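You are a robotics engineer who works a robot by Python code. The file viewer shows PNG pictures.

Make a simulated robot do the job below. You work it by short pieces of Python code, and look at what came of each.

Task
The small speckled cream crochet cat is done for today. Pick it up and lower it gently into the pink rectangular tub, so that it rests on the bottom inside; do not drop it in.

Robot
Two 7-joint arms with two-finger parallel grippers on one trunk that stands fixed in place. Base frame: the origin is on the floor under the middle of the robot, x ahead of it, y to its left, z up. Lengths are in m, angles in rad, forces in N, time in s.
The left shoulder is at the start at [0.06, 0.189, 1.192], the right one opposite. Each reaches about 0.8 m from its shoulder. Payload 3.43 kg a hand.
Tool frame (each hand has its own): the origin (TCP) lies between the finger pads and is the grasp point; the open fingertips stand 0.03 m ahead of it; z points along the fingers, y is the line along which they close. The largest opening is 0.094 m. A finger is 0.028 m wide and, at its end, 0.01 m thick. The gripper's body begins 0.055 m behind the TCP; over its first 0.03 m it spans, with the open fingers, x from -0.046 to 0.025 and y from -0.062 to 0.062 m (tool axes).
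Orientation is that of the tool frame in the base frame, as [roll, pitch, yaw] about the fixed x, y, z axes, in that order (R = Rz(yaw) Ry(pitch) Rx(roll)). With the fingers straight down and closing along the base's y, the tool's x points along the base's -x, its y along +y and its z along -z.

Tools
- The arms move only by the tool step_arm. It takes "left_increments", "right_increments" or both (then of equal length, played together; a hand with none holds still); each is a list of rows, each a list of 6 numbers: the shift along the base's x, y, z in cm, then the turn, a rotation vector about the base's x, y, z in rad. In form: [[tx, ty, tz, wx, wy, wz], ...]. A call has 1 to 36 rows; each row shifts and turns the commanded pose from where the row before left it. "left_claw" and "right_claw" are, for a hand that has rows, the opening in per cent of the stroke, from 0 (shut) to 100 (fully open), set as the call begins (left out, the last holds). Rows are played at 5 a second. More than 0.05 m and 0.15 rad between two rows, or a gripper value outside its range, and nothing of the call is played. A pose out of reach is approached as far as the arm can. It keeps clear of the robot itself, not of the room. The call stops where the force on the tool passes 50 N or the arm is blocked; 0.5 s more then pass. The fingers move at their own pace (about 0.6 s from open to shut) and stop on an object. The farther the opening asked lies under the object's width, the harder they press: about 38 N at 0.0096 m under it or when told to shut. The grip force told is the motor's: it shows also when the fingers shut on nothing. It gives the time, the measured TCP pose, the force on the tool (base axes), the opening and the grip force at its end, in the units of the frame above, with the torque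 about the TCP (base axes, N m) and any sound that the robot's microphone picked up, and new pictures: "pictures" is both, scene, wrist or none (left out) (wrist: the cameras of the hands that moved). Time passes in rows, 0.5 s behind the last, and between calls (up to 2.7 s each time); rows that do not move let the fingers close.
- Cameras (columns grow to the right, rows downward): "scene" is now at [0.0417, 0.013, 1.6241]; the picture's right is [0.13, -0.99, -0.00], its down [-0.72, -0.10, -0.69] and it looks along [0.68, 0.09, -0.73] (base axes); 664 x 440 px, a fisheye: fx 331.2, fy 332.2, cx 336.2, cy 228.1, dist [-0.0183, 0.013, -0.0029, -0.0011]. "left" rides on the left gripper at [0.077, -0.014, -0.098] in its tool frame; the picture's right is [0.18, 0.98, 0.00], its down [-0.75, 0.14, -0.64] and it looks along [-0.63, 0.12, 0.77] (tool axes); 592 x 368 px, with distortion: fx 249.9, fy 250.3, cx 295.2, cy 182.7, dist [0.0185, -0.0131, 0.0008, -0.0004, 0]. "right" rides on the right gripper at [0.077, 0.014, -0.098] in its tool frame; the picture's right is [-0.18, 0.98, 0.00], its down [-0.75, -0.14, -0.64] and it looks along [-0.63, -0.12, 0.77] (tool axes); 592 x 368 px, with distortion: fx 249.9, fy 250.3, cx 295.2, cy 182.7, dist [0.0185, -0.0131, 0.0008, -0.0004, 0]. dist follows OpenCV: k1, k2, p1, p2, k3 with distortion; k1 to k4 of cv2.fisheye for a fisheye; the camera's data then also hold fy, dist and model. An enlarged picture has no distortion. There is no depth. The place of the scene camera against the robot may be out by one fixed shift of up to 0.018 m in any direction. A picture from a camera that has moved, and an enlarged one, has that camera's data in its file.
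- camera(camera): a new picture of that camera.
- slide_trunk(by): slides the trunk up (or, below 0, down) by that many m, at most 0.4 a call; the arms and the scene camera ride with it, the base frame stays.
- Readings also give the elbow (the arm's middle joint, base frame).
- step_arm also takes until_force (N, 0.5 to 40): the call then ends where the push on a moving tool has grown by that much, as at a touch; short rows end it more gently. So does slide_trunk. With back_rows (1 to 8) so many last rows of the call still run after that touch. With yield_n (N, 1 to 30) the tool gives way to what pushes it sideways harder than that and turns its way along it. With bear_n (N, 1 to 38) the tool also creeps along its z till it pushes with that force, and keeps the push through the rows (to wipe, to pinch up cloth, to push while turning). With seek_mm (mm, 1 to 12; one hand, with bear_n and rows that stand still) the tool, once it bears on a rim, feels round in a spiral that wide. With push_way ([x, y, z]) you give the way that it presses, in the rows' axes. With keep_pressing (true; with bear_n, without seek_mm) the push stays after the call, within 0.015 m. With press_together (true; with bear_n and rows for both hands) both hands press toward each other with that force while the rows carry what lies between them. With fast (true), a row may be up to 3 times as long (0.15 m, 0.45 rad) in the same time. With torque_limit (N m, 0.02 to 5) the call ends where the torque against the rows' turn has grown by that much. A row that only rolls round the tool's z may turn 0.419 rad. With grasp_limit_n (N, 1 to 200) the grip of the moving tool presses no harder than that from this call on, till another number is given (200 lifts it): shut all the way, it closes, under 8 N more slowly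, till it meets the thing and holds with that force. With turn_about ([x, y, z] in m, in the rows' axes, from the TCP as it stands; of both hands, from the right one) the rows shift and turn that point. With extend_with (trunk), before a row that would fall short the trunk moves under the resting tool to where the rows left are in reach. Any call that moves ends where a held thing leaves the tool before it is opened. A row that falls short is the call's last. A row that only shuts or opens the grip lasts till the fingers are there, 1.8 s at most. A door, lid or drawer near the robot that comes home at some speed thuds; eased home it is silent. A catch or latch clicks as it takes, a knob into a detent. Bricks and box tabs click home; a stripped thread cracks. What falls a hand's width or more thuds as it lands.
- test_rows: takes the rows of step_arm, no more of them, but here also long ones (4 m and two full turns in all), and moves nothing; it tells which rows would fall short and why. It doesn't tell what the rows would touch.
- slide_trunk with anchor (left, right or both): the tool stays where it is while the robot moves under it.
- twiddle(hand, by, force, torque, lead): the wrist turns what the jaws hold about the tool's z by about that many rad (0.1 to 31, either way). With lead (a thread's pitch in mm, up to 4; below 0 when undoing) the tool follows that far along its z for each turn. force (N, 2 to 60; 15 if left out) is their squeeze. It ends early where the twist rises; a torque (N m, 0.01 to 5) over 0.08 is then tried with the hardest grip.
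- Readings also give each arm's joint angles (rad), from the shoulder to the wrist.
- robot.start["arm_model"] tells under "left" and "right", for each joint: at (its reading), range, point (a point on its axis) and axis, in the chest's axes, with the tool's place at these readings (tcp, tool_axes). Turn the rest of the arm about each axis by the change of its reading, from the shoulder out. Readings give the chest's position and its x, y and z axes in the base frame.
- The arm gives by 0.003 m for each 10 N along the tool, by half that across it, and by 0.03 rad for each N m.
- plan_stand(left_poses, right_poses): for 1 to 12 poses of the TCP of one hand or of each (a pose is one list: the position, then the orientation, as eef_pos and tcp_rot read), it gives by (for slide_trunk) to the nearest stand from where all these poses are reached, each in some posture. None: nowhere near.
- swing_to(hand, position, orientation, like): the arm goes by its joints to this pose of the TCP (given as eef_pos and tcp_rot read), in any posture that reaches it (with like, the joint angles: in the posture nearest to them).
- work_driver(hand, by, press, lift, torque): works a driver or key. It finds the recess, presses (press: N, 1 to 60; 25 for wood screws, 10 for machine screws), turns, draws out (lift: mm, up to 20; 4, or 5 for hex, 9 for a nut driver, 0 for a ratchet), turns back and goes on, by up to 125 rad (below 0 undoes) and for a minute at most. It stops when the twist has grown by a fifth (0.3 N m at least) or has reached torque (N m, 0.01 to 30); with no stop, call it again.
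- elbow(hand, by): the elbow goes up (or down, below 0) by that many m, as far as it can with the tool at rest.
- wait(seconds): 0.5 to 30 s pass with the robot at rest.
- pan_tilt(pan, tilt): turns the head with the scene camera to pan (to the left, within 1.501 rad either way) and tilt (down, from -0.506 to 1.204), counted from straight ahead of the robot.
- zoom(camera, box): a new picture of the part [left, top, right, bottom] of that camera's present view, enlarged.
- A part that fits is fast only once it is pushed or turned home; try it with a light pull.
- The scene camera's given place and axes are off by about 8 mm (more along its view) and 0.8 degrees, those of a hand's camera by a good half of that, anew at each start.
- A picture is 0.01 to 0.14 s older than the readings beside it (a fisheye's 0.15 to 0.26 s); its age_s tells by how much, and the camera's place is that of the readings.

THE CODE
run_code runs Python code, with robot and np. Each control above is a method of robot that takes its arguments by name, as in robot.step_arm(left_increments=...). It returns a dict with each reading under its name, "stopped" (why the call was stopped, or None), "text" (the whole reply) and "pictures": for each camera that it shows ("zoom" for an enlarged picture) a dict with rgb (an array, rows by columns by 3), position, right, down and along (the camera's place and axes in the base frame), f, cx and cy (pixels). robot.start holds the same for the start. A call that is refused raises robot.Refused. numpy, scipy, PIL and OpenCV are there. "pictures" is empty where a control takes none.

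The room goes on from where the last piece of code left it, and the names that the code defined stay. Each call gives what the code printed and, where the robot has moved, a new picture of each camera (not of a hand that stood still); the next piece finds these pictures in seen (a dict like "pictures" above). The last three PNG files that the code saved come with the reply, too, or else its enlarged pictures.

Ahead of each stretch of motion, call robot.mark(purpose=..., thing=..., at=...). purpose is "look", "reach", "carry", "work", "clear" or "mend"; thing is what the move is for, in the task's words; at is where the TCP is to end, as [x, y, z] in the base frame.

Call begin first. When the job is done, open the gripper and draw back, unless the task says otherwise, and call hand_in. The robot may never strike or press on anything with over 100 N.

Request:
begin()

```text
The code runs in /workdir/runs/start0.
clock: 0.0
left_eef_pos: [0.4799, 0.1456, 1.1163]
left_tcp_rot: [-3.14, -0.001, -3.141]
left_ft_force: [-0.1, 0.1, 0.4]
left_torque: [0.04, 0.0, -0.01]
left_gripper_width: 0.0939
left_grasp_force: 0.0
left_joint angles: [-0.103, 0.387, 0.213, 1.585, 0.0, 0.956, 0.103]
left_elbow: [0.2347, 0.1704, 1.4505]
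right_eef_pos: [0.4747, -0.1672, 1.1226]
right_tcp_rot: [-3.141, -0.001, 3.141]
right_ft_force: [-1.5, 0.2, 0.0]
right_torque: [0.03, 0.0, 0.01]
right_gripper_width: 0.0938
right_grasp_force: 0.1
right_joint angles: [-0.052, 0.372, 0.187, 1.625, 0.0, 0.956, 0.052]
right_elbow: [0.2313, -0.1808, 1.4548]
trunk travel left (down, up): [-0.764, 0.226]
chest position: [0.0018, -0.0, 1.1917]
chest axes: [[1.0, -0.0002, -0.0018], [0.0002, 1.0, 0.0001], [0.0018, -0.0001, 1.0]]
head pan, tilt: [0.133, 0.813]
at 0 s; pictures: scene, right, left
```

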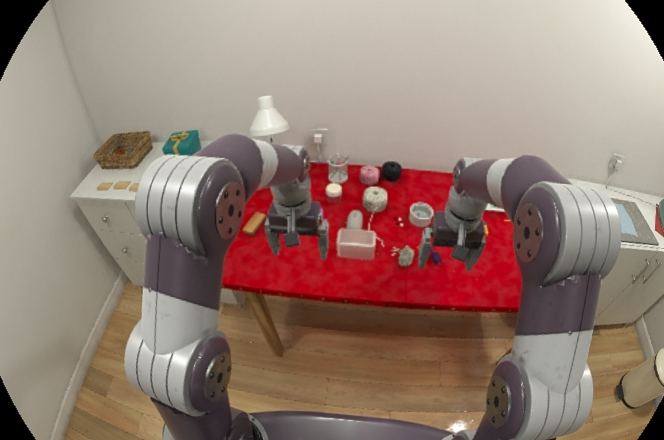

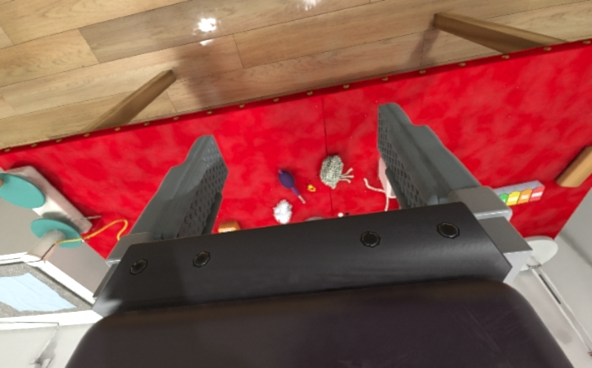

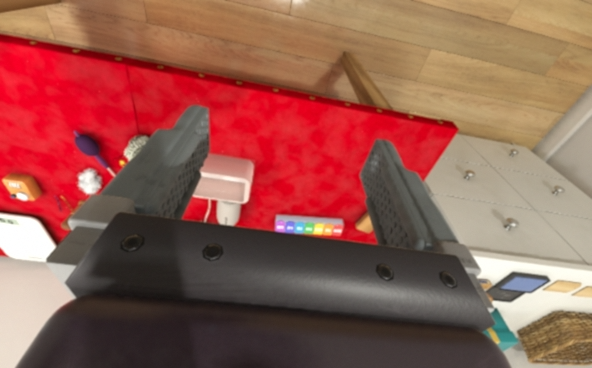

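```python
from PIL import Image
print(robot.start.keys())
P0=robot.start['pictures']
for k,v in P0.items():
    print(k,{a:b for a,b in v.items() if a!='rgb'})
z1=robot.zoom(camera='scene',box=[320,180,460,285])
z2=robot.zoom(camera='right',box=[280,130,400,220])
z3=robot.zoom(camera='scene',box=[380,235,430,275])
for i,z in enumerate([z1,z2,z3]):
    p=z['pictures']['zoom']
    print({a:b for a,b in p.items() if a!='rgb'},p['rgb'].shape)
```

```text
dict_keys(['stopped', 'text', 'clock', 'left_eef_pos', 'left_tcp_rot', 'left_ft_force', 'left_torque', 'left_gripper_width', 'left_grasp_force', 'left_joint angles', 'left_elbow', 'right_eef_pos', 'right_tcp_rot', 'right_ft_force', 'right_torque', 'right_gripper_width', 'right_grasp_force', 'right_joint angles', 'right_elbow', 'trunk travel left (down, up)', 'chest position', 'chest axes', 'head pan, tilt', 'pictures', 'arm_model'])
scene {'position': array([0.0417, 0.013 , 1.6241]), 'right': array([ 1.313e-01, -9.913e-01, -3.000e-04]), 'down': array([-0.7211, -0.0953, -0.6863]), 'along': array([ 0.6803,  0.0903, -0.7274]), 'f': 331.2, 'cx': 336.2, 'cy': 228.1, 'fy': 332.2, 'dist': array([-0.0183,  0.013 , -0.0029, -0.0011]), 'model': 'fisheye', 'age_s': 0.216}
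right {'position': array([ 0.3969, -0.1529,  1.2216]), 'right': array([1.848e-01, 9.827e-01, 8.000e-04]), 'down': array([ 0.7532, -0.1422,  0.6422]), 'along': array([ 0.6313, -0.118 , -0.7665]), 'f': 249.9, 'cx': 295.2, 'cy': 182.7, 'fy': 250.3, 'dist': array([ 0.0185, -0.0131,  0.0008, -0.0004,  0.    ]), 'model': 'radial', 'age_s': 0.029}
left {'position': array([0.4012, 0.131 , 1.2155]), 'right': array([-1.843e-01,  9.829e-01, -5.000e-04]), 'down': array([0.7545, 0.1418, 0.6409]), 'along': array([ 0.6299,  0.1178, -0.7677]), 'f': 249.9, 'cx': 295.2, 'cy': 182.7, 'fy': 250.3, 'dist': array([ 0.0185, -0.0131,  0.0008, -0.0004,  0.    ]), 'model': 'radial', 'age_s': 0.028}
{'position': array([0.0417, 0.013 , 1.6241]), 'right': array([ 1.313e-01, -9.913e-01, -3.000e-04]), 'down': array([-0.7211, -0.0953, -0.6863]), 'along': array([ 0.6803,  0.0903, -0.7274]), 'f': 1484.7, 'cx': 73.5, 'cy': 310.6, 'age_s': 0.216} (664, 664, 3)
{'position': array([ 0.3969, -0.1529,  1.2216]), 'right': array([1.848e-01, 9.827e-01, 8.000e-04]), 'down': array([ 0.7532, -0.1422,  0.6422]), 'along': array([ 0.6313, -0.118 , -0.7665]), 'f': 1038.4, 'cx': 110.2, 'cy': 218.6, 'age_s': 0.029} (373, 592, 3)
{'position': array([0.0417, 0.013 , 1.6241]), 'right': array([ 1.313e-01, -9.913e-01, -3.000e-04]), 'down': array([-0.7211, -0.0953, -0.6863]), 'along': array([ 0.6803,  0.0903, -0.7274]), 'f': 2477.0, 'cx': -196.6, 'cy': 124.3, 'age_s': 0.216} (664, 664, 3)
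at 0 s; pictures: 002_zoom.png, 003_zoom.png, 004_zoom.png
```

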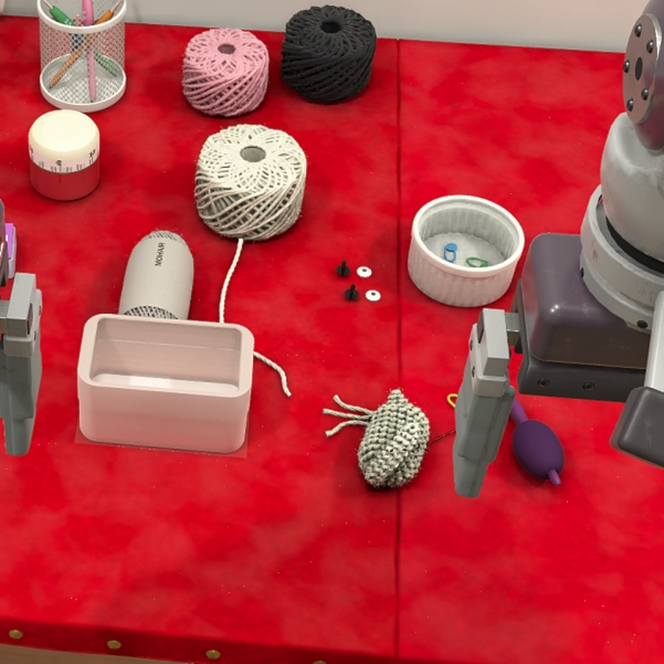

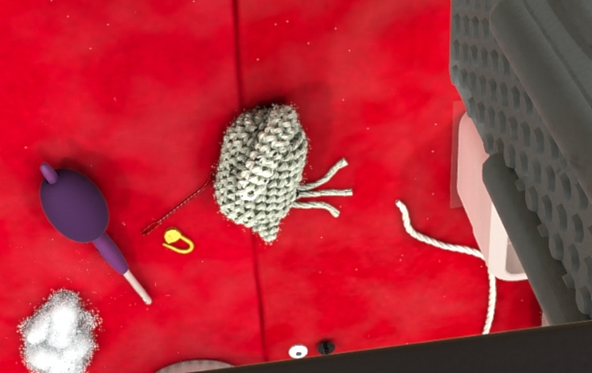

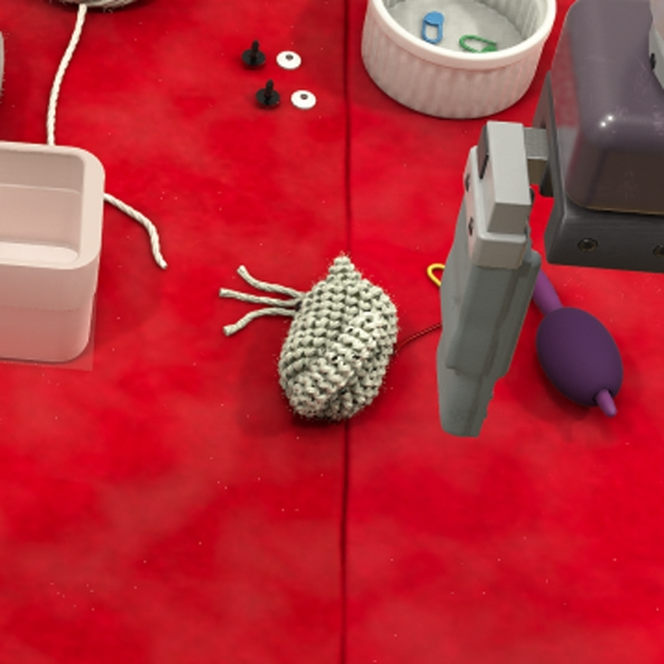

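```python
z4=robot.zoom(camera='left',box=[100,115,280,245])
z5=robot.zoom(camera='right',box=[310,145,365,200])
z6=robot.zoom(camera='scene',box=[328,215,388,270])
for i,z in enumerate([z4,z5,z6]):
    p=z['pictures']['zoom']
    print({a:b for a,b in p.items() if a!='rgb'},p['rgb'].shape)
```

```text
{'position': array([0.4012, 0.131 , 1.2155]), 'right': array([-1.843e-01,  9.829e-01, -5.000e-04]), 'down': array([0.7545, 0.1418, 0.6409]), 'along': array([ 0.6299,  0.1178, -0.7677]), 'f': 719.3, 'cx': 596.7, 'cy': 194.4, 'age_s': 0.028} (373, 592, 3)
{'position': array([ 0.3969, -0.1529,  1.2216]), 'right': array([1.848e-01, 9.827e-01, 8.000e-04]), 'down': array([ 0.7532, -0.1422,  0.6422]), 'along': array([ 0.6313, -0.118 , -0.7665]), 'f': 1699.8, 'cx': 8.5, 'cy': 255.7, 'age_s': 0.029} (373, 592, 3)
{'position': array([0.0417, 0.013 , 1.6241]), 'right': array([ 1.313e-01, -9.913e-01, -3.000e-04]), 'down': array([-0.7211, -0.0953, -0.6863]), 'along': array([ 0.6803,  0.0903, -0.7274]), 'f': 2477.0, 'cx': 166.4, 'cy': 222.8, 'age_s': 0.216} (664, 664, 3)
at 0 s; pictures: 005_zoom.png, 006_zoom.png, 007_zoom.png
```

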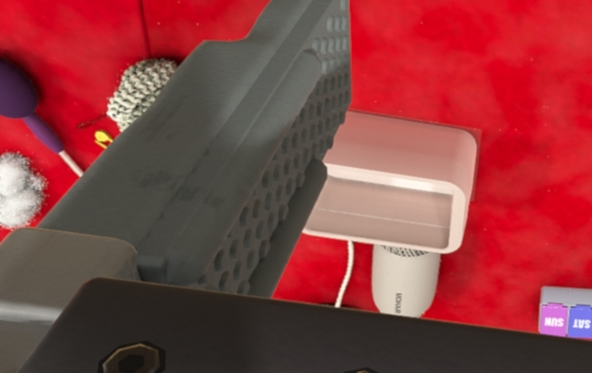

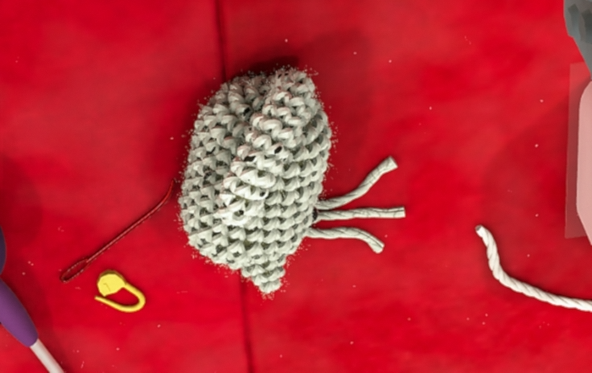

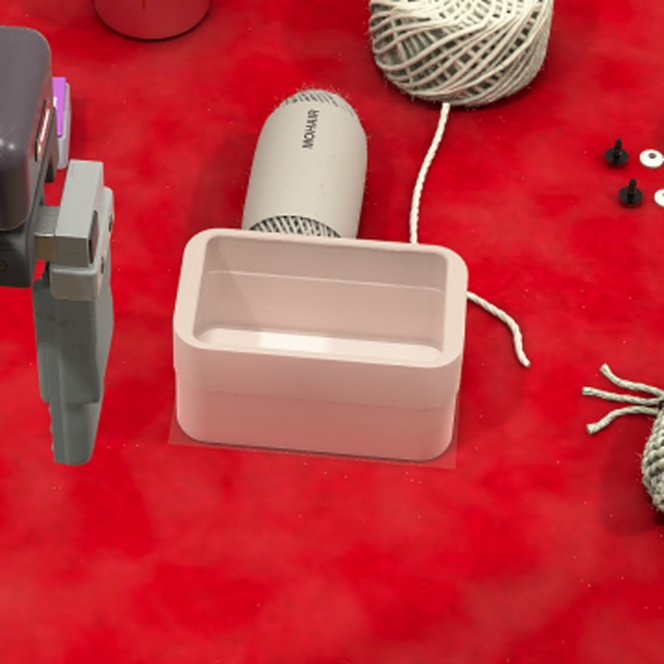

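```python
import cv2
def ray(p,uv):
    uv=np.array(uv,float)
    if 'dist' in p and p.get('dist') is not None:
        K=np.array([[p['f'],0,p['cx']],[0,p['fy'],p['cy']],[0,0,1]])
        if p['model']=='fisheye':
            n=cv2.fisheye.undistortPoints(uv.reshape(1,1,2),K,np.array(p['dist']))[0,0]
        else:
            n=cv2.undistortPoints(uv.reshape(1,1,2),K,np.array(p['dist']))[0,0]
    else:
        n=(uv-[p['cx'],p['cy']])/p['f']
    d=n[0]*p['right']+n[1]*p['down']+p['along']
    return np.array(p['position']),d/np.linalg.norm(d)
def tri(*obs):
    A=np.zeros((3,3));b=np.zeros(3);rs=[]
    for p,uv in obs:
        o,d=ray(p,uv);M=np.eye(3)-np.outer(d,d);A+=M;b+=M@o;rs.append((o,M))
    X=np.linalg.solve(A,b)
    return X.round(4),[round(float(np.linalg.norm(M@(X-o))),4) for o,M in rs]
def onz(p,uv,z):
    o,d=ray(p,uv);return (o+d*(z-o[2])/d[2]).round(4)
def proj(p,X):
    v=np.array(X)-p['position'];c=np.array([v@p['right'],v@p['down'],v@p['along']])
    return np.array([p['cx']+p['f']*c[0]/c[2],p['cy']+p['f']*c[1]/c[2]])
Z=[None]+[z['pictures']['zoom'] for z in (z1,z2,z3,z4,z5,z6)]
print('string end',tri((Z[3],(164,267)),(Z[5],(481,230))))
print('wh1',tri((Z[3],(240,268)),(Z[5],(381,249))))
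print('wh2',tri((Z[3],(221,293)),(Z[5],(404,212))))
print('wh3',tri((Z[3],(226,332)),(Z[5],(393,162))))
print('ear',tri((Z[3],(343,257)),(Z[5],(268,293))))
print('hooktip',tri((Z[1],(557,483)),(Z[2],(44,166))))
print('washer',tri((Z[3],(303,99)),(Z[2],(298,351))))
print('eye',tri((Z[3],(267,97)),(Z[2],(326,347))))
print('cat centre',tri((Z[3],(338,348)),(Z[5],(255,172))))
print('tub far left',tri((Z[6],(197,232)),(Z[4],(459,250))))
print('tub near left',tri((Z[6],(179,341)),(Z[4],(462,186))))
print('tub mat near left',tri((Z[6],(168,444)),(Z[4],(482,129))))
print('tub mat near right',tri((Z[6],(455,468)),(Z[2],(454,101))))
print('tub mat near right',tri((Z[6],(455,468)),(Z[5],(571,63))))
```

```text
string end (array([ 0.8064, -0.0559,  0.7404]), [0.0051, 0.0051])
wh1 (array([ 0.8125, -0.0915,  0.737 ]), [0.0045, 0.0045])
wh2 (array([ 0.7963, -0.0827,  0.737 ]), [0.0046, 0.0046])
wh3 (array([ 0.776 , -0.0854,  0.7334]), [0.0043, 0.0043])
ear (array([ 0.8023, -0.1351,  0.7637]), [0.0045, 0.0045])
hooktip (array([ 0.7847, -0.2693,  0.6872]), [0.0009, 0.0009])
washer (array([ 0.9215, -0.1222,  0.7432]), [0.0051, 0.0051])
eye (array([ 0.9177, -0.104 ,  0.7462]), [0.0051, 0.0051])
cat centre (array([ 0.7652, -0.1346,  0.7424]), [0.0037, 0.0037])
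tub far left (array([0.7834, 0.0985, 0.8317]), [0.0033, 0.0033])
tub near left (array([0.7222, 0.0975, 0.83  ]), [0.0039, 0.0039])
tub mat near left (array([0.7345, 0.1027, 0.7431]), [0.0039, 0.0039])
tub mat near right (array([ 0.7427, -0.0251,  0.7372]), [0.0039, 0.0039])
tub mat near right (array([ 0.7428, -0.0251,  0.7369]), [0.0039, 0.0039])
at 0 s; pictures: none, as the robot has not moved
```

```python
print(robot.start['arm_model']['right'])
def up(p,box,s,name):
    im=Image.fromarray(p['rgb']).crop(box);im=im.resize((im.width*s,im.height*s),Image.BICUBIC);im.save(name)
up(Z[6],(150,200,490,490),3,'a.png')
z7=robot.zoom(camera='left',box=[190,148,265,215]);Z.append(z7['pictures']['zoom'])
up(Z[7],(0,0,592,373),2,'b.png')
up(Z[5],(130,30,430,330),3,'c.png')
for yaw in [np.pi,np.pi/2,-np.pi/2]:
    print(yaw,robot.plan_stand(right_poses=[[0.765,-0.135,0.77,np.pi,0,yaw]])['text'])
    print(yaw,robot.plan_stand(right_poses=[[0.765,0.04,0.78,np.pi,0,yaw],[0.765,0.04,0.92,np.pi,0,yaw]])['text'])
```

```text
{'at': [-0.05236, 0.37263, 0.18762, 1.6242, -0.00017, 0.95661, 0.05253], 'range': [[-2.25147, 2.25147], [-0.31416, 2.70526], [-0.45379, 1.65806], [0.03491, 2.56563], [-2.86234, 2.86234], [-2.00713, 0.95993], [-3.00197, 3.00197]], 'point': [[0.058, -0.1888, -0.0995], [0.0578, -0.1888, 0.0005], [0.1153, -0.1857, 0.1485], [0.2286, -0.1798, 0.2648], [0.3193, -0.175, 0.2435], [0.4697, -0.1672, 0.1378], [0.4698, -0.1672, 0.0678]], 'axis': [[0.0018, -0.0001, -1.0], [-0.0523, 0.9986, -0.0002], [-0.0523, 0.9986, -0.0002], [-0.0523, 0.9986, -0.0002], [0.8176, 0.0427, -0.5743], [-0.0524, 0.9986, -0.0003], [0.0024, -0.0001, -1.0]], 'slides': [False, False, False, False, False, False, False], 'tcp': [0.4702, -0.1672, -0.0672], 'tool_axes': [[-1.0, 0.0001, -0.0024], [0.0001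, 1.0, -0.0001], [0.0024, -0.0001, -1.0]]}
3.141592653589793 by: None
3.141592653589793 by: None
1.5707963267948966 by: None
1.5707963267948966 by: None
-1.5707963267948966 by: None
-1.5707963267948966 by: None
at 0 s; pictures: scene, a.png, b.png, c.png
```

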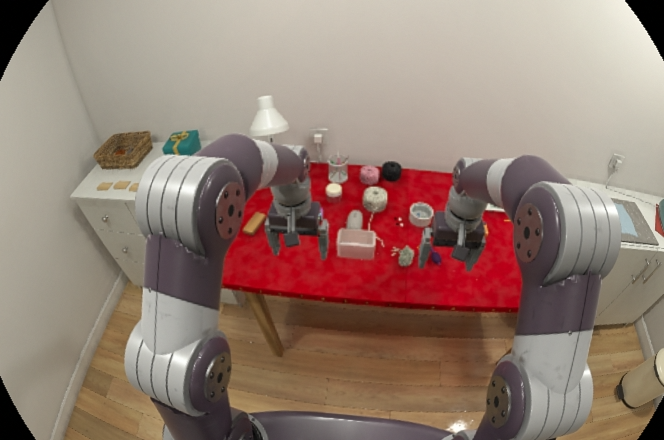

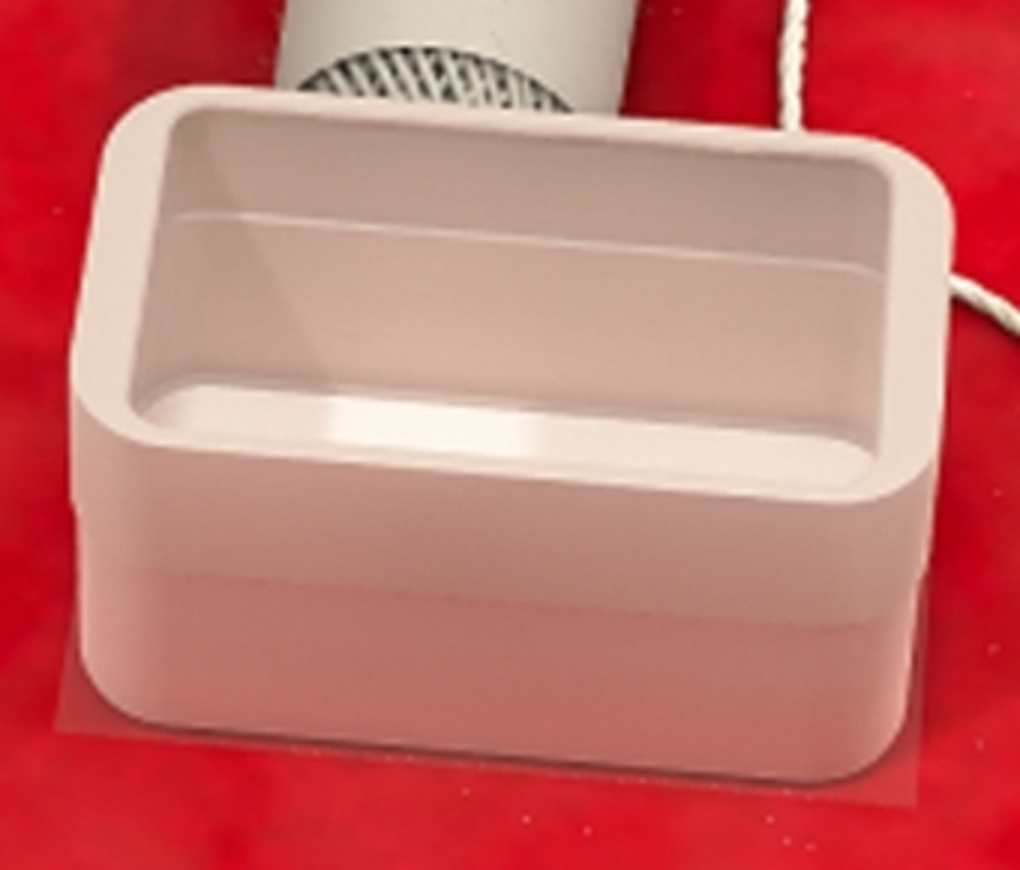

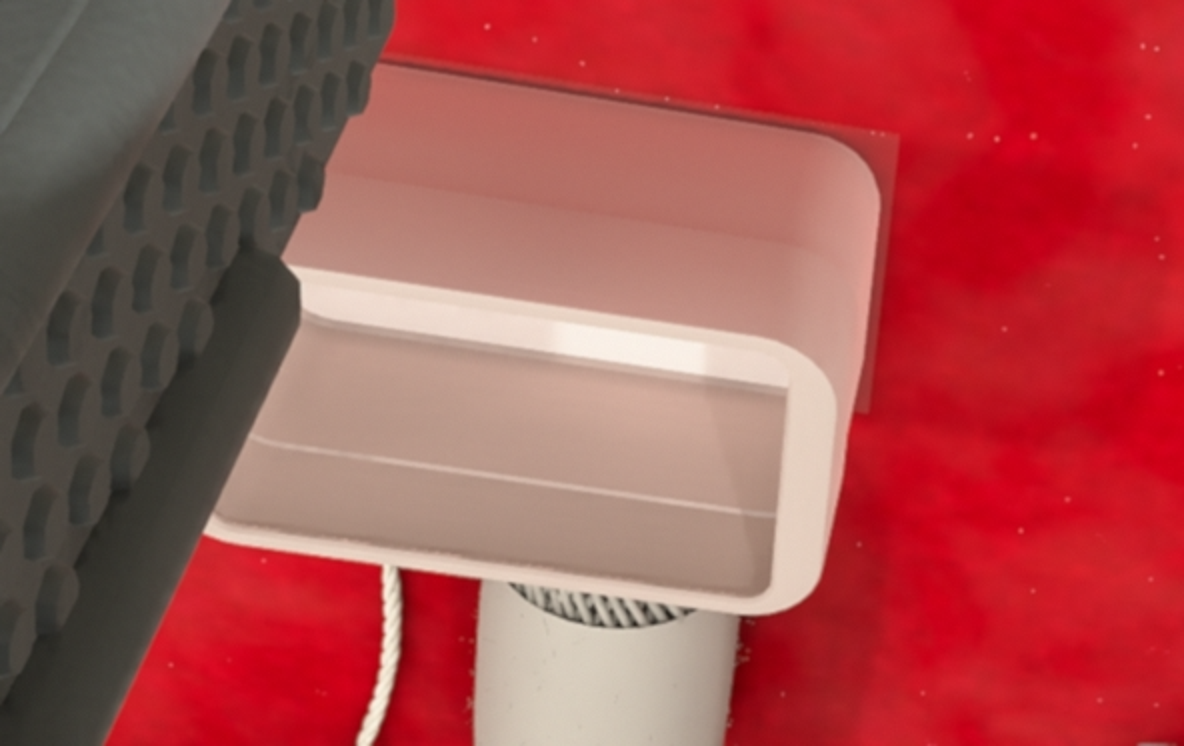

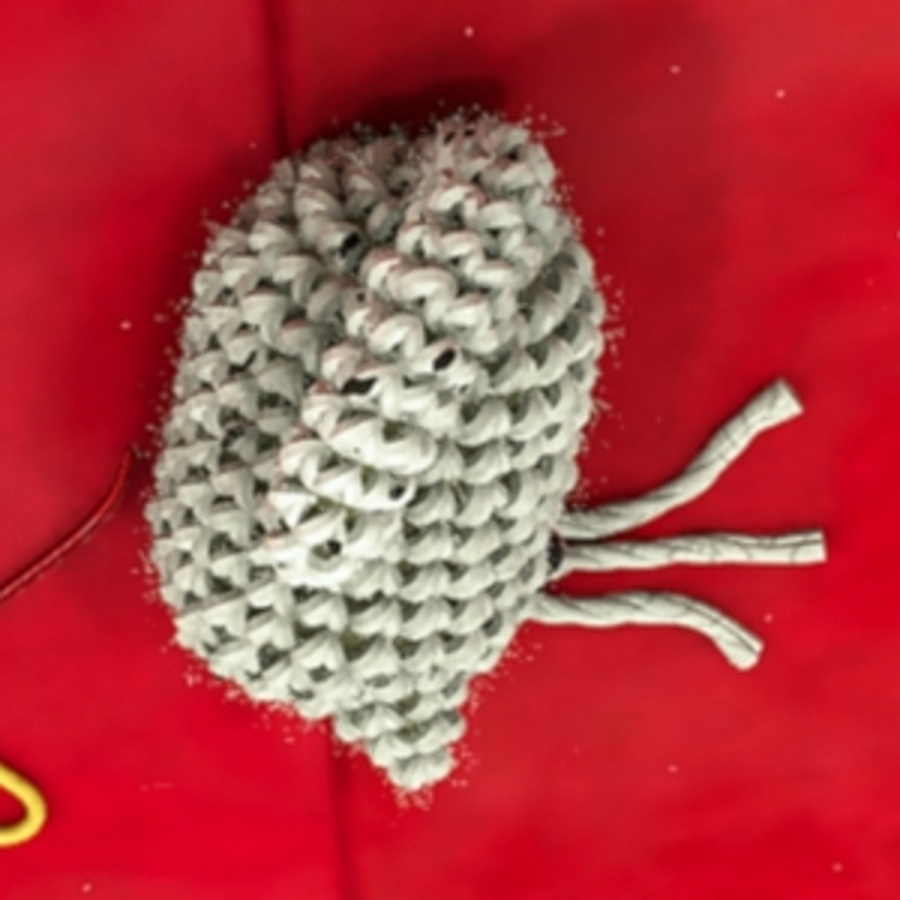

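```python
def Zm(c,box):
    p=robot.zoom(camera=c,box=box)['pictures']['zoom'];Z.append(p);print(len(Z)-1,c,p['f'],p['cx'],p['cy']);return p
def sv(p,name,s=2):
    up(p,(0,0,p['rgb'].shape[1],p['rgb'].shape[0]),s,name)
sv(Zm('left',[40,110,160,210]),'a.png')
sv(Zm('left',[40,30,240,110]),'b.png')
sv(Zm('right',[250,60,450,125]),'c.png')
```

```text
8 left 937.1 1024.2 271.6
9 left 738.9 754.4 519.4
10 right 742.3 134.1 453.3
at 0 s; pictures: a.png, b.png, c.png
```

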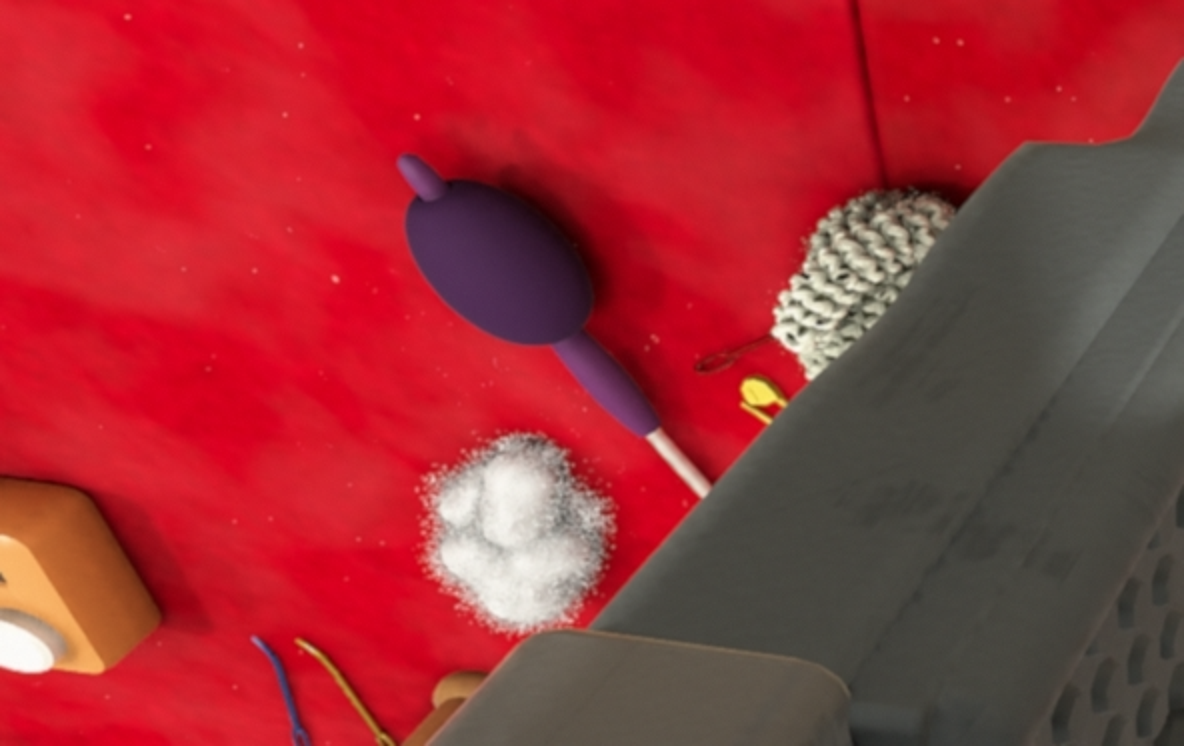

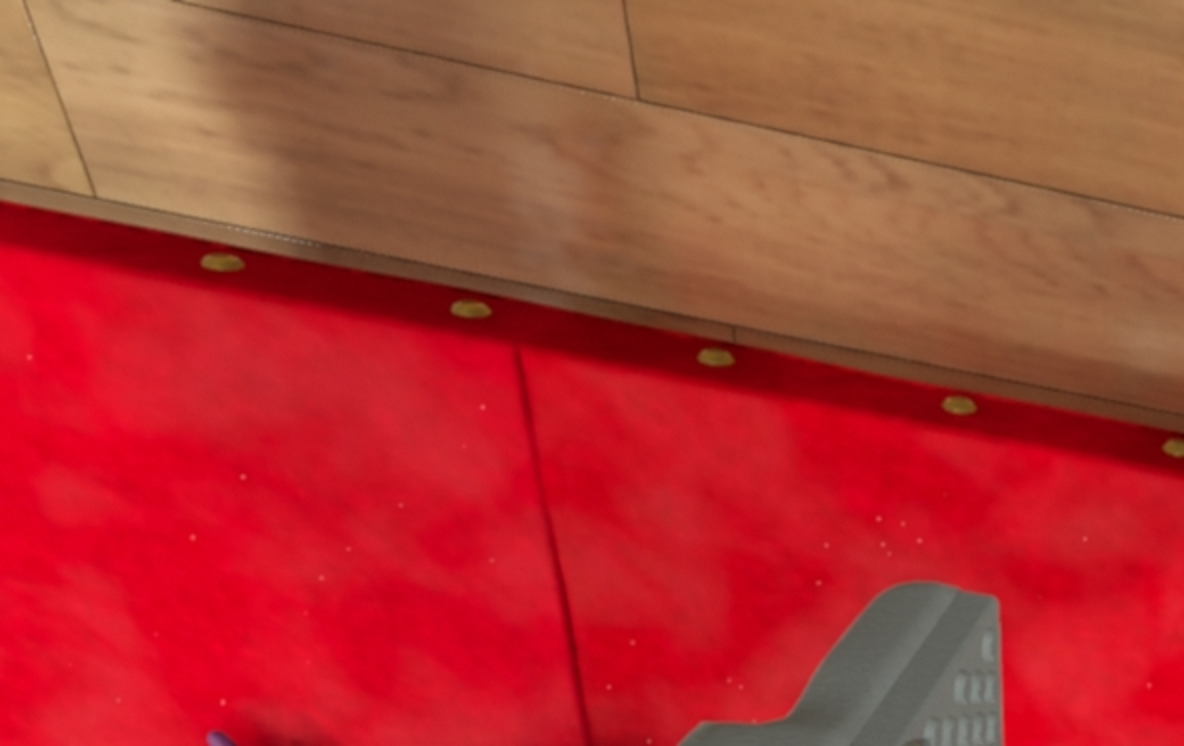

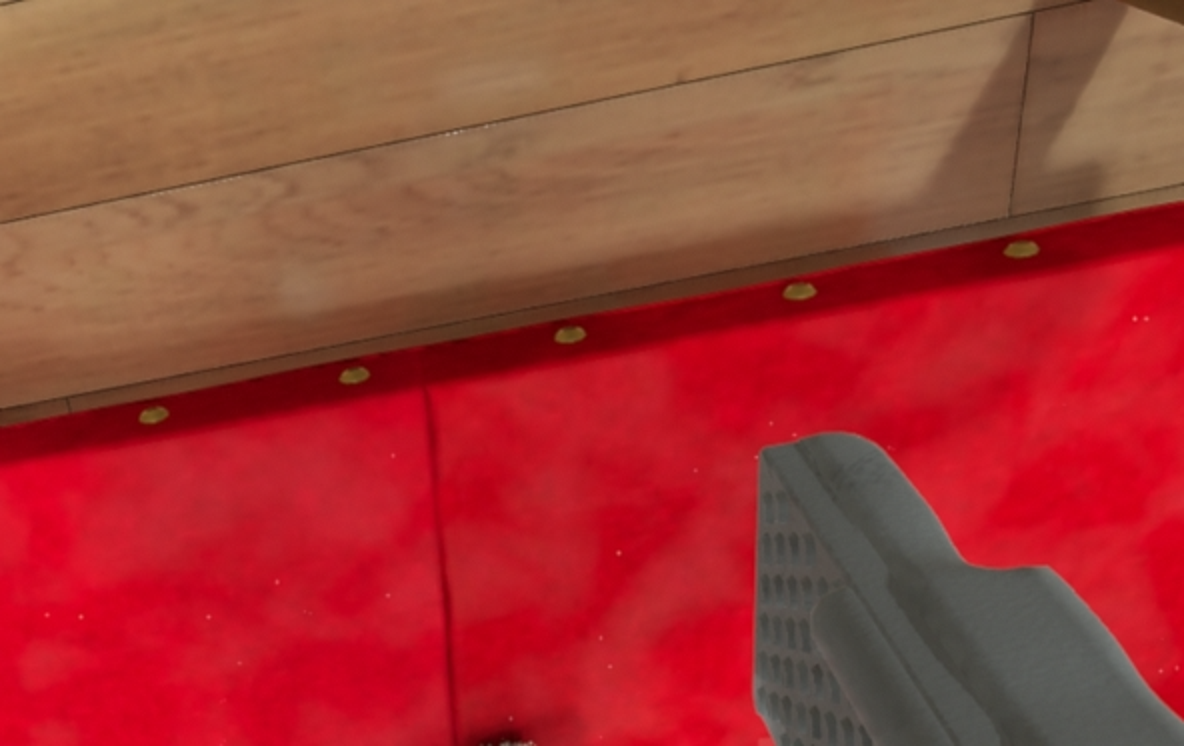

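```python
h=lambda u,v:(u/2,v/2)
obs={
'studA':[(9,h(222,263)),(10,h(153,415))],
'studB':[(9,h(470,310)),(10,h(354,375))],
'studC':[(9,h(715,357)),(10,h(569,334))],
'studD':[(9,h(959,405)),(10,h(799,291)),(1,(213,654))],
'studE':[(10,h(1021,249)),(1,(114,644))],
'seam':[(9,h(517,347)),(10,h(427,387))],
'speck':[(9,h(483,407)),(10,h(393,455))],
'speck2':[(9,h(633,642)),(10,h(601,637))],
'hooktip':[(8,h(406,159)),(2,(44,166)),(1,(557,483))],
'hookjoint':[(8,h(651,432)),(2,(126,272))],
'yellow':[(8,h(760,391)),(5,(111,282))],
'needle':[(8,h(698,368)),(5,(62,280))],
'matL':[(7,h(899,135)),(6,(150+54/3,200+730/3))],
'matR':[(5,(571,63)),(6,(150+916/3,200+806/3))],
'string':[(3,(164,267)),(5,(481,230))],
'washer':[(3,(303,99)),(2,(298,351))],
'wh2':[(3,(221,293)),(5,(404,212))],
}
for k,v in obs.items(): print(k,tri(*[(Z[i],uv) for i,uv in v]))
```

```text
studA (array([ 0.5775, -0.2263,  0.7314]), [0.0032, 0.0032])
studB (array([ 0.5777, -0.1579,  0.7298]), [0.0027, 0.0027])
studC (array([ 0.5779, -0.0869,  0.7293]), [0.0024, 0.0024])
studD (array([ 0.5786, -0.0131,  0.7246]), [0.0015, 0.0035, 0.0028])
studE (array([0.5815, 0.0575, 0.718 ]), [0.0032, 0.0032])
seam (array([ 0.5788, -0.1353,  0.7492]), [0.0025, 0.0025])
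speck (array([ 0.5986, -0.149 ,  0.7503]), [0.0027, 0.0027])
speck2 (array([ 0.6444, -0.0922,  0.8021]), [0.0061, 0.0061])
hooktip (array([ 0.7145, -0.246 ,  0.7777]), [0.0026, 0.0051, 0.0037])
hookjoint (array([ 0.8124, -0.2214,  0.763 ]), [0.0039, 0.0039])
yellow (array([ 0.7958, -0.1902,  0.7554]), [0.0032, 0.0032])
needle (array([ 0.7921, -0.2075,  0.7541]), [0.0037, 0.0037])
matL (array([0.7333, 0.1025, 0.7453]), [0.0041, 0.0041])
matR (array([ 0.7424, -0.0253,  0.7373]), [0.004, 0.004])
string (array([ 0.8064, -0.0559,  0.7404]), [0.0051, 0.0051])
washer (array([ 0.9215, -0.1222,  0.7432]), [0.0051, 0.0051])
wh2 (array([ 0.7963, -0.0827,  0.737 ]), [0.0046, 0.0046])
at 0 s; pictures: none, as the robot has not moved
```

```python
a6=lambda u,v:(150+u/3,200+v/3)
for nm,uv in dict(bl=(150,722),br=(830,783),matL=(54,730),matR=(916,806)).items(): print(nm,onz(Z[6],a6(*uv),0.75))
for nm,uv in dict(b1=(400,68),b2=(810,133),matL=(899,135),matFL=(869,412)).items(): print('L',nm,onz(Z[7],h(*uv),0.75))
for zr in (0.80,0.81,0.82,0.83):
    print(zr)
    print(' scene',[tuple(onz(Z[6],a6(*uv),zr)[:2]) for uv in [(150,445),(850,503),(190,86),(880,140),(86,260),(947,330),(150,270),(885,320)]])
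    print(' left',[tuple(onz(Z[7],h(*uv),zr)[:2]) for uv in [(300,268),(760,337),(220,540),(750,615),(830,480),(781,480)]])
from scipy.spatial.transform import Rotation as Rot
R0=np.diag([-1.,1,-1])
def Rt(az,tilt,roll=0):
    return Rot.from_euler('z',az).as_matrix()@Rot.from_euler('y',-tilt).as_matrix()@Rot.from_euler('z',roll).as_matrix()@R0
def pose(p,R): return list(map(float,p))+list(map(float,Rot.from_matrix(R).as_euler('xyz')))
for hand,sy in (('right',-0.189),('left',0.189)):
  for nm,p in (('cat',[0.75,-0.135,0.78]),('tub',[0.755,0.04,0.80])):
    az=np.arctan2(p[1]-sy,p[0]-0.06)
    print(hand,nm,[(t,robot.plan_stand(**{hand+'_poses':[pose(p,Rt(az,t))]})['by']) for t in (0.3,0.4,0.5,0.6,0.7,0.8,0.9,1.0,1.1)])
```

```text
bl [0.7282 0.089  0.75  ]
br [ 0.73   -0.0124  0.75  ]
matL [0.7248 0.103  0.75  ]
matR [ 0.7273 -0.0252  0.75  ]
L b1 [0.7369 0.0028 0.75  ]
L b2 [0.7376 0.0837 0.75  ]
L matL [0.7348 0.1014 0.75  ]
L matFL [0.8096 0.1011 0.75  ]
0.8
 scene [(np.float64(0.7397), np.float64(0.0909)), (np.float64(0.742), np.float64(-0.0107)), (np.float64(0.8116), np.float64(0.0936)), (np.float64(0.8141), np.float64(-0.0111)), (np.float64(0.7743), np.float64(0.1047)), (np.float64(0.7772), np.float64(-0.023)), (np.float64(0.7736), np.float64(0.095)), (np.float64(0.778), np.float64(-0.0138))]
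 left [(np.float64(0.7499), np.float64(-0.0031)), (np.float64(0.7507), np.float64(0.0824)), (np.float64(0.8243), np.float64(-0.0227)), (np.float64(0.8259), np.float64(0.0842)), (np.float64(0.785), np.float64(0.098)), (np.float64(0.7868), np.float64(0.0884))]
0.81
 scene [(np.float64(0.7312), np.float64(0.0899)), (np.float64(0.7335), np.float64(-0.0104)), (np.float64(0.8023), np.float64(0.0926)), (np.float64(0.8048), np.float64(-0.0108)), (np.float64(0.7654), np.float64(0.1036)), (np.float64(0.7683), np.float64(-0.0226)), (np.float64(0.7647), np.float64(0.094)), (np.float64(0.769), np.float64(-0.0135))]
 left [(np.float64(0.7415), np.float64(0.0001)), (np.float64(0.7423), np.float64(0.0836)), (np.float64(0.8141), np.float64(-0.019)), (np.float64(0.8157), np.float64(0.0853)), (np.float64(0.7758), np.float64(0.0988)), (np.float64(0.7775), np.float64(0.0894))]
0.82
 scene [(np.float64(0.7227), np.float64(0.089)), (np.float64(0.725), np.float64(-0.0102)), (np.float64(0.7929), np.float64(0.0916)), (np.float64(0.7954), np.float64(-0.0105)), (np.float64(0.7565), np.float64(0.1025)), (np.float64(0.7593), np.float64(-0.0221)), (np.float64(0.7558), np.float64(0.093)), (np.float64(0.7601), np.float64(-0.0132))]
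 left [(np.float64(0.7331), np.float64(0.0033)), (np.float64(0.7339), np.float64(0.0847)), (np.float64(0.804), np.float64(-0.0153)), (np.float64(0.8055), np.float64(0.0865)), (np.float64(0.7665), np.float64(0.0996)), (np.float64(0.7682), np.float64(0.0905))]
0.83
 scene [(np.float64(0.7143), np.float64(0.088)), (np.float64(0.7165), np.float64(-0.0099)), (np.float64(0.7836), np.float64(0.0907)), (np.float64(0.786), np.float64(-0.0102)), (np.float64(0.7476), np.float64(0.1014)), (np.float64(0.7504), np.float64(-0.0217)), (np.float64(0.7469), np.float64(0.0921)), (np.float64(0.7512), np.float64(-0.0128))]
 left [(np.float64(0.7247), np.float64(0.0065)), (np.float64(0.7254), np.float64(0.0859)), (np.float64(0.7938), np.float64(-0.0116)), (np.float64(0.7952), np.float64(0.0876)), (np.float64(0.7573), np.float64(0.1004)), (np.float64(0.759), np.float64(0.0915))]
right cat [(0.3, None), (0.4, None), (0.5, None), (0.6, None), (0.7, -0.2), (0.8, -0.2), (0.9, -0.3), (1.0, -0.3), (1.1, -0.3)]
right tub [(0.3, None), (0.4, None), (0.5, None), (0.6, None), (0.7, None), (0.8, None), (0.9, None), (1.0, -0.3), (1.1, -0.3)]
left cat [(0.3, None), (0.4, None), (0.5, None), (0.6, None), (0.7, None), (0.8, None), (0.9, None), (1.0, None), (1.1, None)]
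left tub [(0.3, None), (0.4, None), (0.5, None), (0.6, None), (0.7, None), (0.8, None), (0.9, -0.2), (1.0, -0.3), (1.1, -0.3)]
at 0 s; pictures: scene
```

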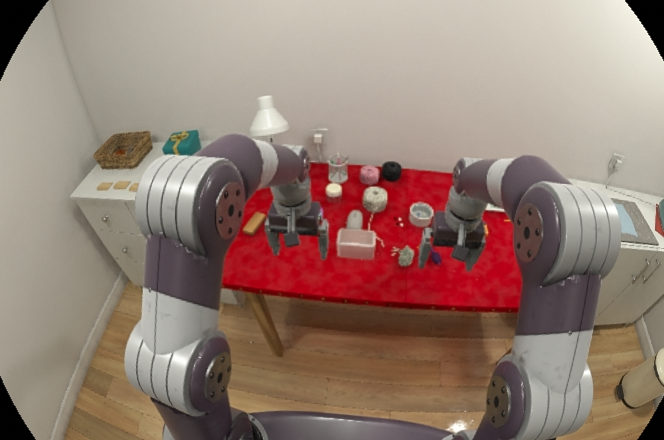

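```python
def tiles(c,boxes): return [robot.zoom(camera=c,box=list(map(int,b)))['pictures']['zoom'] for b in boxes]
T0={}
T0['right']=tiles('right',[[x,y,x+110,y+70] for x in (220,300) for y in (20,80,145)])
T0['left']=tiles('left',[[x,y,x+110,y+70] for x in (40,120,200,280) for y in (0,55,110,160)])
T0['scene']=tiles('scene',[[x,y,x+90,y+90] for x in (290,360) for y in (170,230,300)])
AM=robot.start['arm_model']
def fk(hand,q,full=False):
    m=AM[hand];R=np.eye(3);t=np.zeros(3);pts=[]
    for i in range(7):
        a=np.array(m['axis'][i]);a=a/np.linalg.norm(a);p=np.array(m['point'][i])
        pts.append(R@p+t)
        Ri=Rot.from_rotvec(a*(q[i]-m['at'][i])).as_matrix()
        t=t+R@(p-Ri@p);R=R@Ri
    out=(R@np.array(m['tcp'])+t,R@np.array(m['tool_axes']).T)
    return out+(np.array(pts),) if full else out
from scipy.optimize import minimize
for th in (0,0.1,0.2,0.3,0.4,0.5,0.6,0.7,0.8,0.9,1.0,1.2):
    rg=np.array(AM['right']['range'])
    def mk(x): return [0,x[0],x[1],x[2],0,x[3],0]
    r=minimize(lambda x:-fk('right',mk(x))[0][0],[1.2,0,0.6,0.7],bounds=[rg[i] for i in (1,2,3,5)],constraints={'type':'eq','fun':lambda x:np.arctan2(fk('right',mk(x))[1][0,2],-fk('right',mk(x))[1][2,2])-th})
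    print(th,fk('right',mk(r.x))[0].round(3),r.x.round(2))
print(robot.test_rows(right_increments=[[27,0,-10,0,-0.6,0]])['text'])
Image.fromarray(T0['scene'][4]['rgb']).save('a.png')
sv(Zm('scene',[255,190,340,275]),'b.png',1)
sv(Zm('scene',[410,195,495,280]),'c.png',1)
```

```text
0 [ 0.621 -0.189 -0.331] [ 1.57 -0.21  0.83  0.96]
0.1 [ 0.653 -0.189 -0.306] [ 1.57 -0.22  0.73  0.96]
0.2 [ 0.682 -0.189 -0.277] [ 1.57 -0.22  0.63  0.96]
0.3 [ 0.708 -0.189 -0.245] [ 1.57 -0.21  0.53  0.96]
0.4 [ 0.731 -0.189 -0.211] [ 1.57 -0.21  0.43  0.96]
0.5 [ 0.75  -0.189 -0.179] [ 1.57 -0.21  0.34  0.94]
0.6 [ 0.768 -0.189 -0.169] [ 1.57 -0.21  0.34  0.84]
0.7 [ 0.784 -0.189 -0.156] [ 1.57 -0.22  0.34  0.74]
0.8 [ 0.799 -0.189 -0.142] [ 1.57 -0.22  0.34  0.64]
0.9 [ 0.812 -0.189 -0.127] [ 1.57 -0.21  0.34  0.54]
1.0 [ 0.824 -0.189 -0.11 ] [ 1.57 -0.21  0.34  0.44]
1.2 [ 0.843 -0.189 -0.074] [ 1.57 -0.21  0.34  0.24]
every row is in reach
11 scene 2477.0 630.1 297.5
12 scene 2211.6 -502.1 262.7
at 0 s; pictures: scene, a.png, b.png, c.png
```

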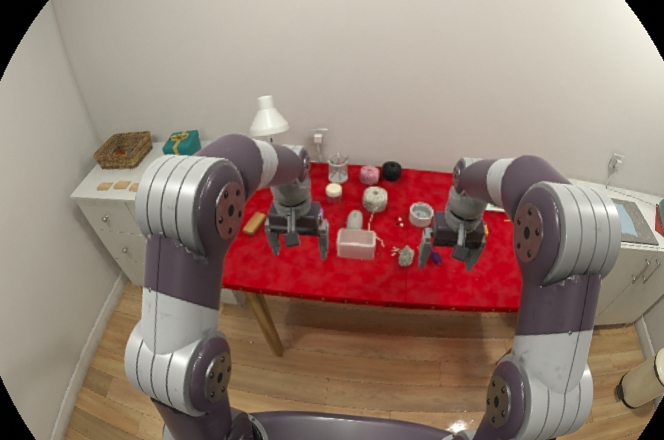

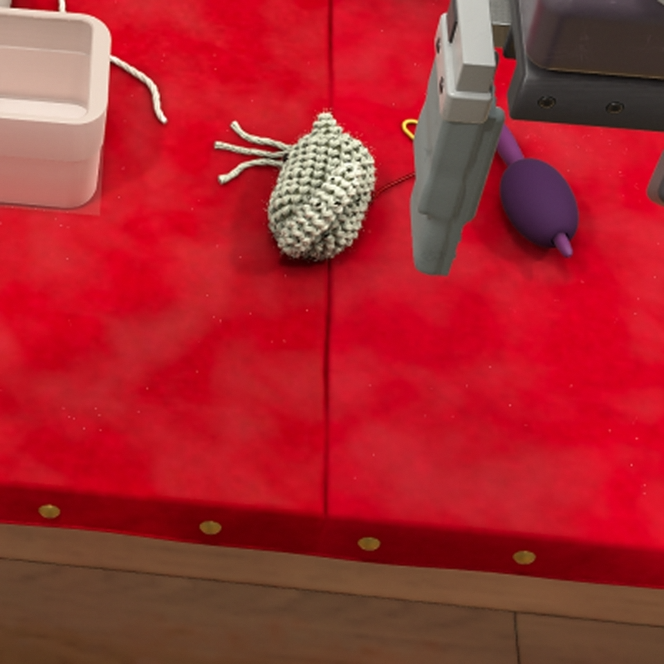

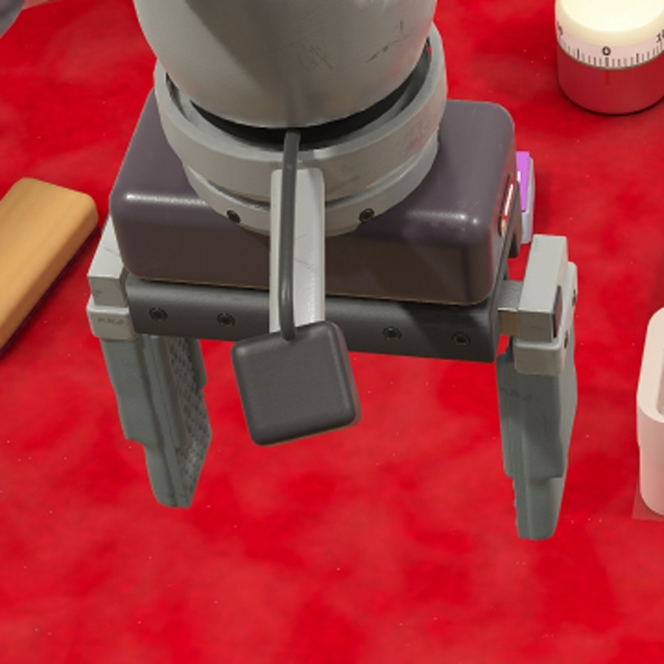

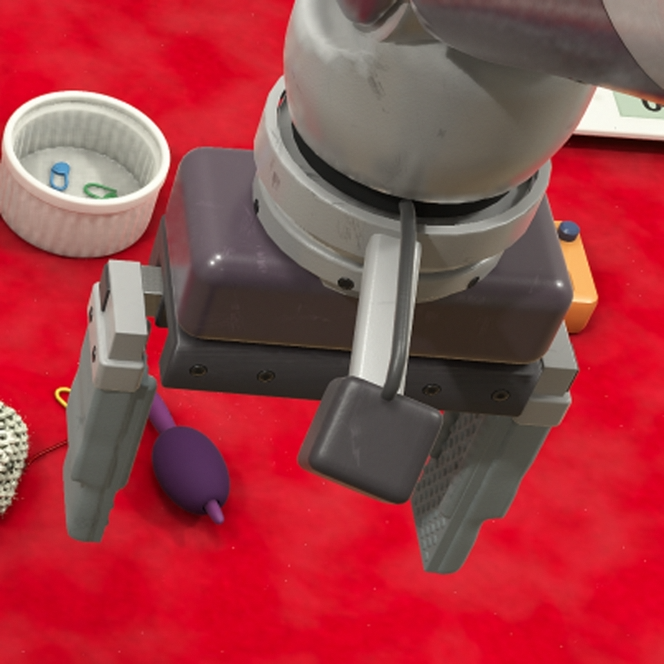

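```python
robot.mark(purpose='reach',thing='small speckled cream crochet cat',at=[0.475,-0.167,0.893])
r=robot.slide_trunk(by=-0.23);print(r['text'])
```

```text
clock: 3.4
left_eef_pos: [0.4783, 0.1459, 0.8863]
left_tcp_rot: [-3.14, -0.001, -3.141]
left_ft_force: [-0.4, 0.1, -0.6]
left_torque: [-0.02, 0.0, -0.01]
left_gripper_width: 0.0939
left_grasp_force: 0.2
left_joint angles: [-0.103, 0.386, 0.216, 1.581, 0.0, 0.958, 0.103]
left_elbow: [0.2389, 0.1734, 1.2222]
right_eef_pos: [0.4735, -0.1668, 0.8925]
right_tcp_rot: [-3.141, -0.001, 3.141]
right_ft_force: [0.3, -0.6, 0.6]
right_torque: [0.0, 0.01, 0.02]
right_gripper_width: 0.0938
right_grasp_force: 0.0
right_joint angles: [-0.052, 0.374, 0.185, 1.625, 0.0, 0.96, 0.052]
right_elbow: [0.2319, -0.1787, 1.2283]
trunk travel left (down, up): [-0.534, 0.456]
chest position: [0.001, -0.0004, 0.9614]
chest axes: [[1.0, 0.0, -0.0018], [0.0, 1.0, 0.0001], [0.0018, -0.0001, 1.0]]
head pan, tilt: [0.133, 0.813]
at 3 s; pictures: scene, right, left
```

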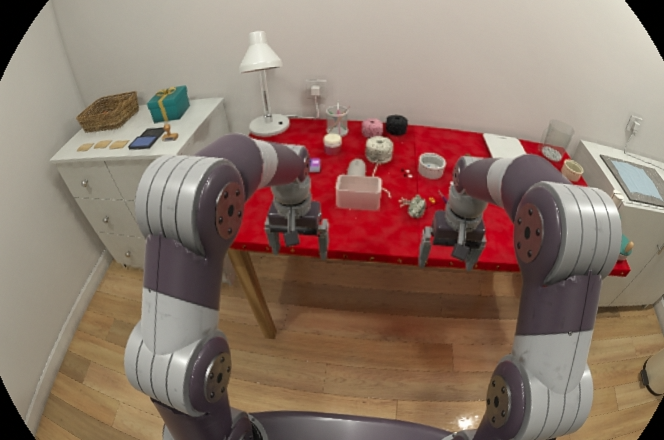

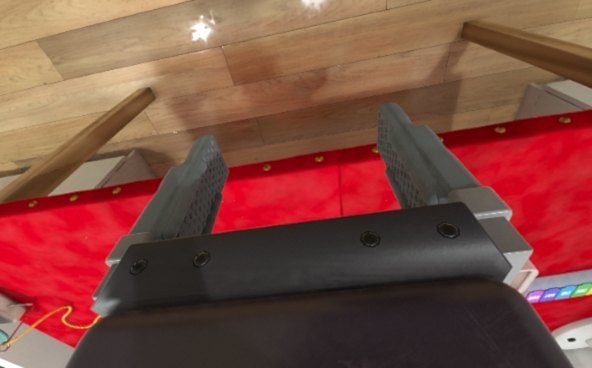

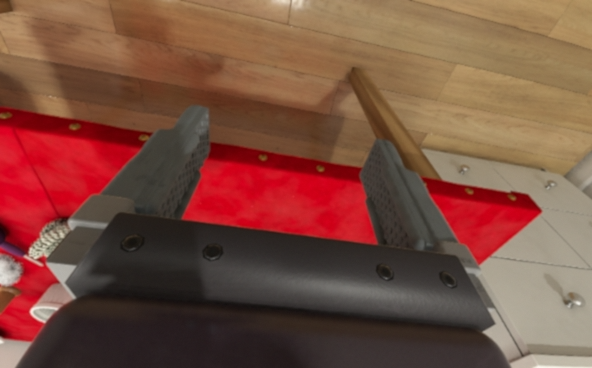

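```python
sv(Zm('scene',[328,160,388,220]),'a.png',2)
sv(Zm('scene',[385,180,445,240]),'b.png',2)
sv(Zm('left',[0,200,100,280]),'c.png',2)
```

```text
13 scene 2477.0 164.7 622.3
14 scene 2477.0 -277.9 474.1
15 left 1165.5 1424.6 -79.1
at 3 s; pictures: a.png, b.png, c.png
```

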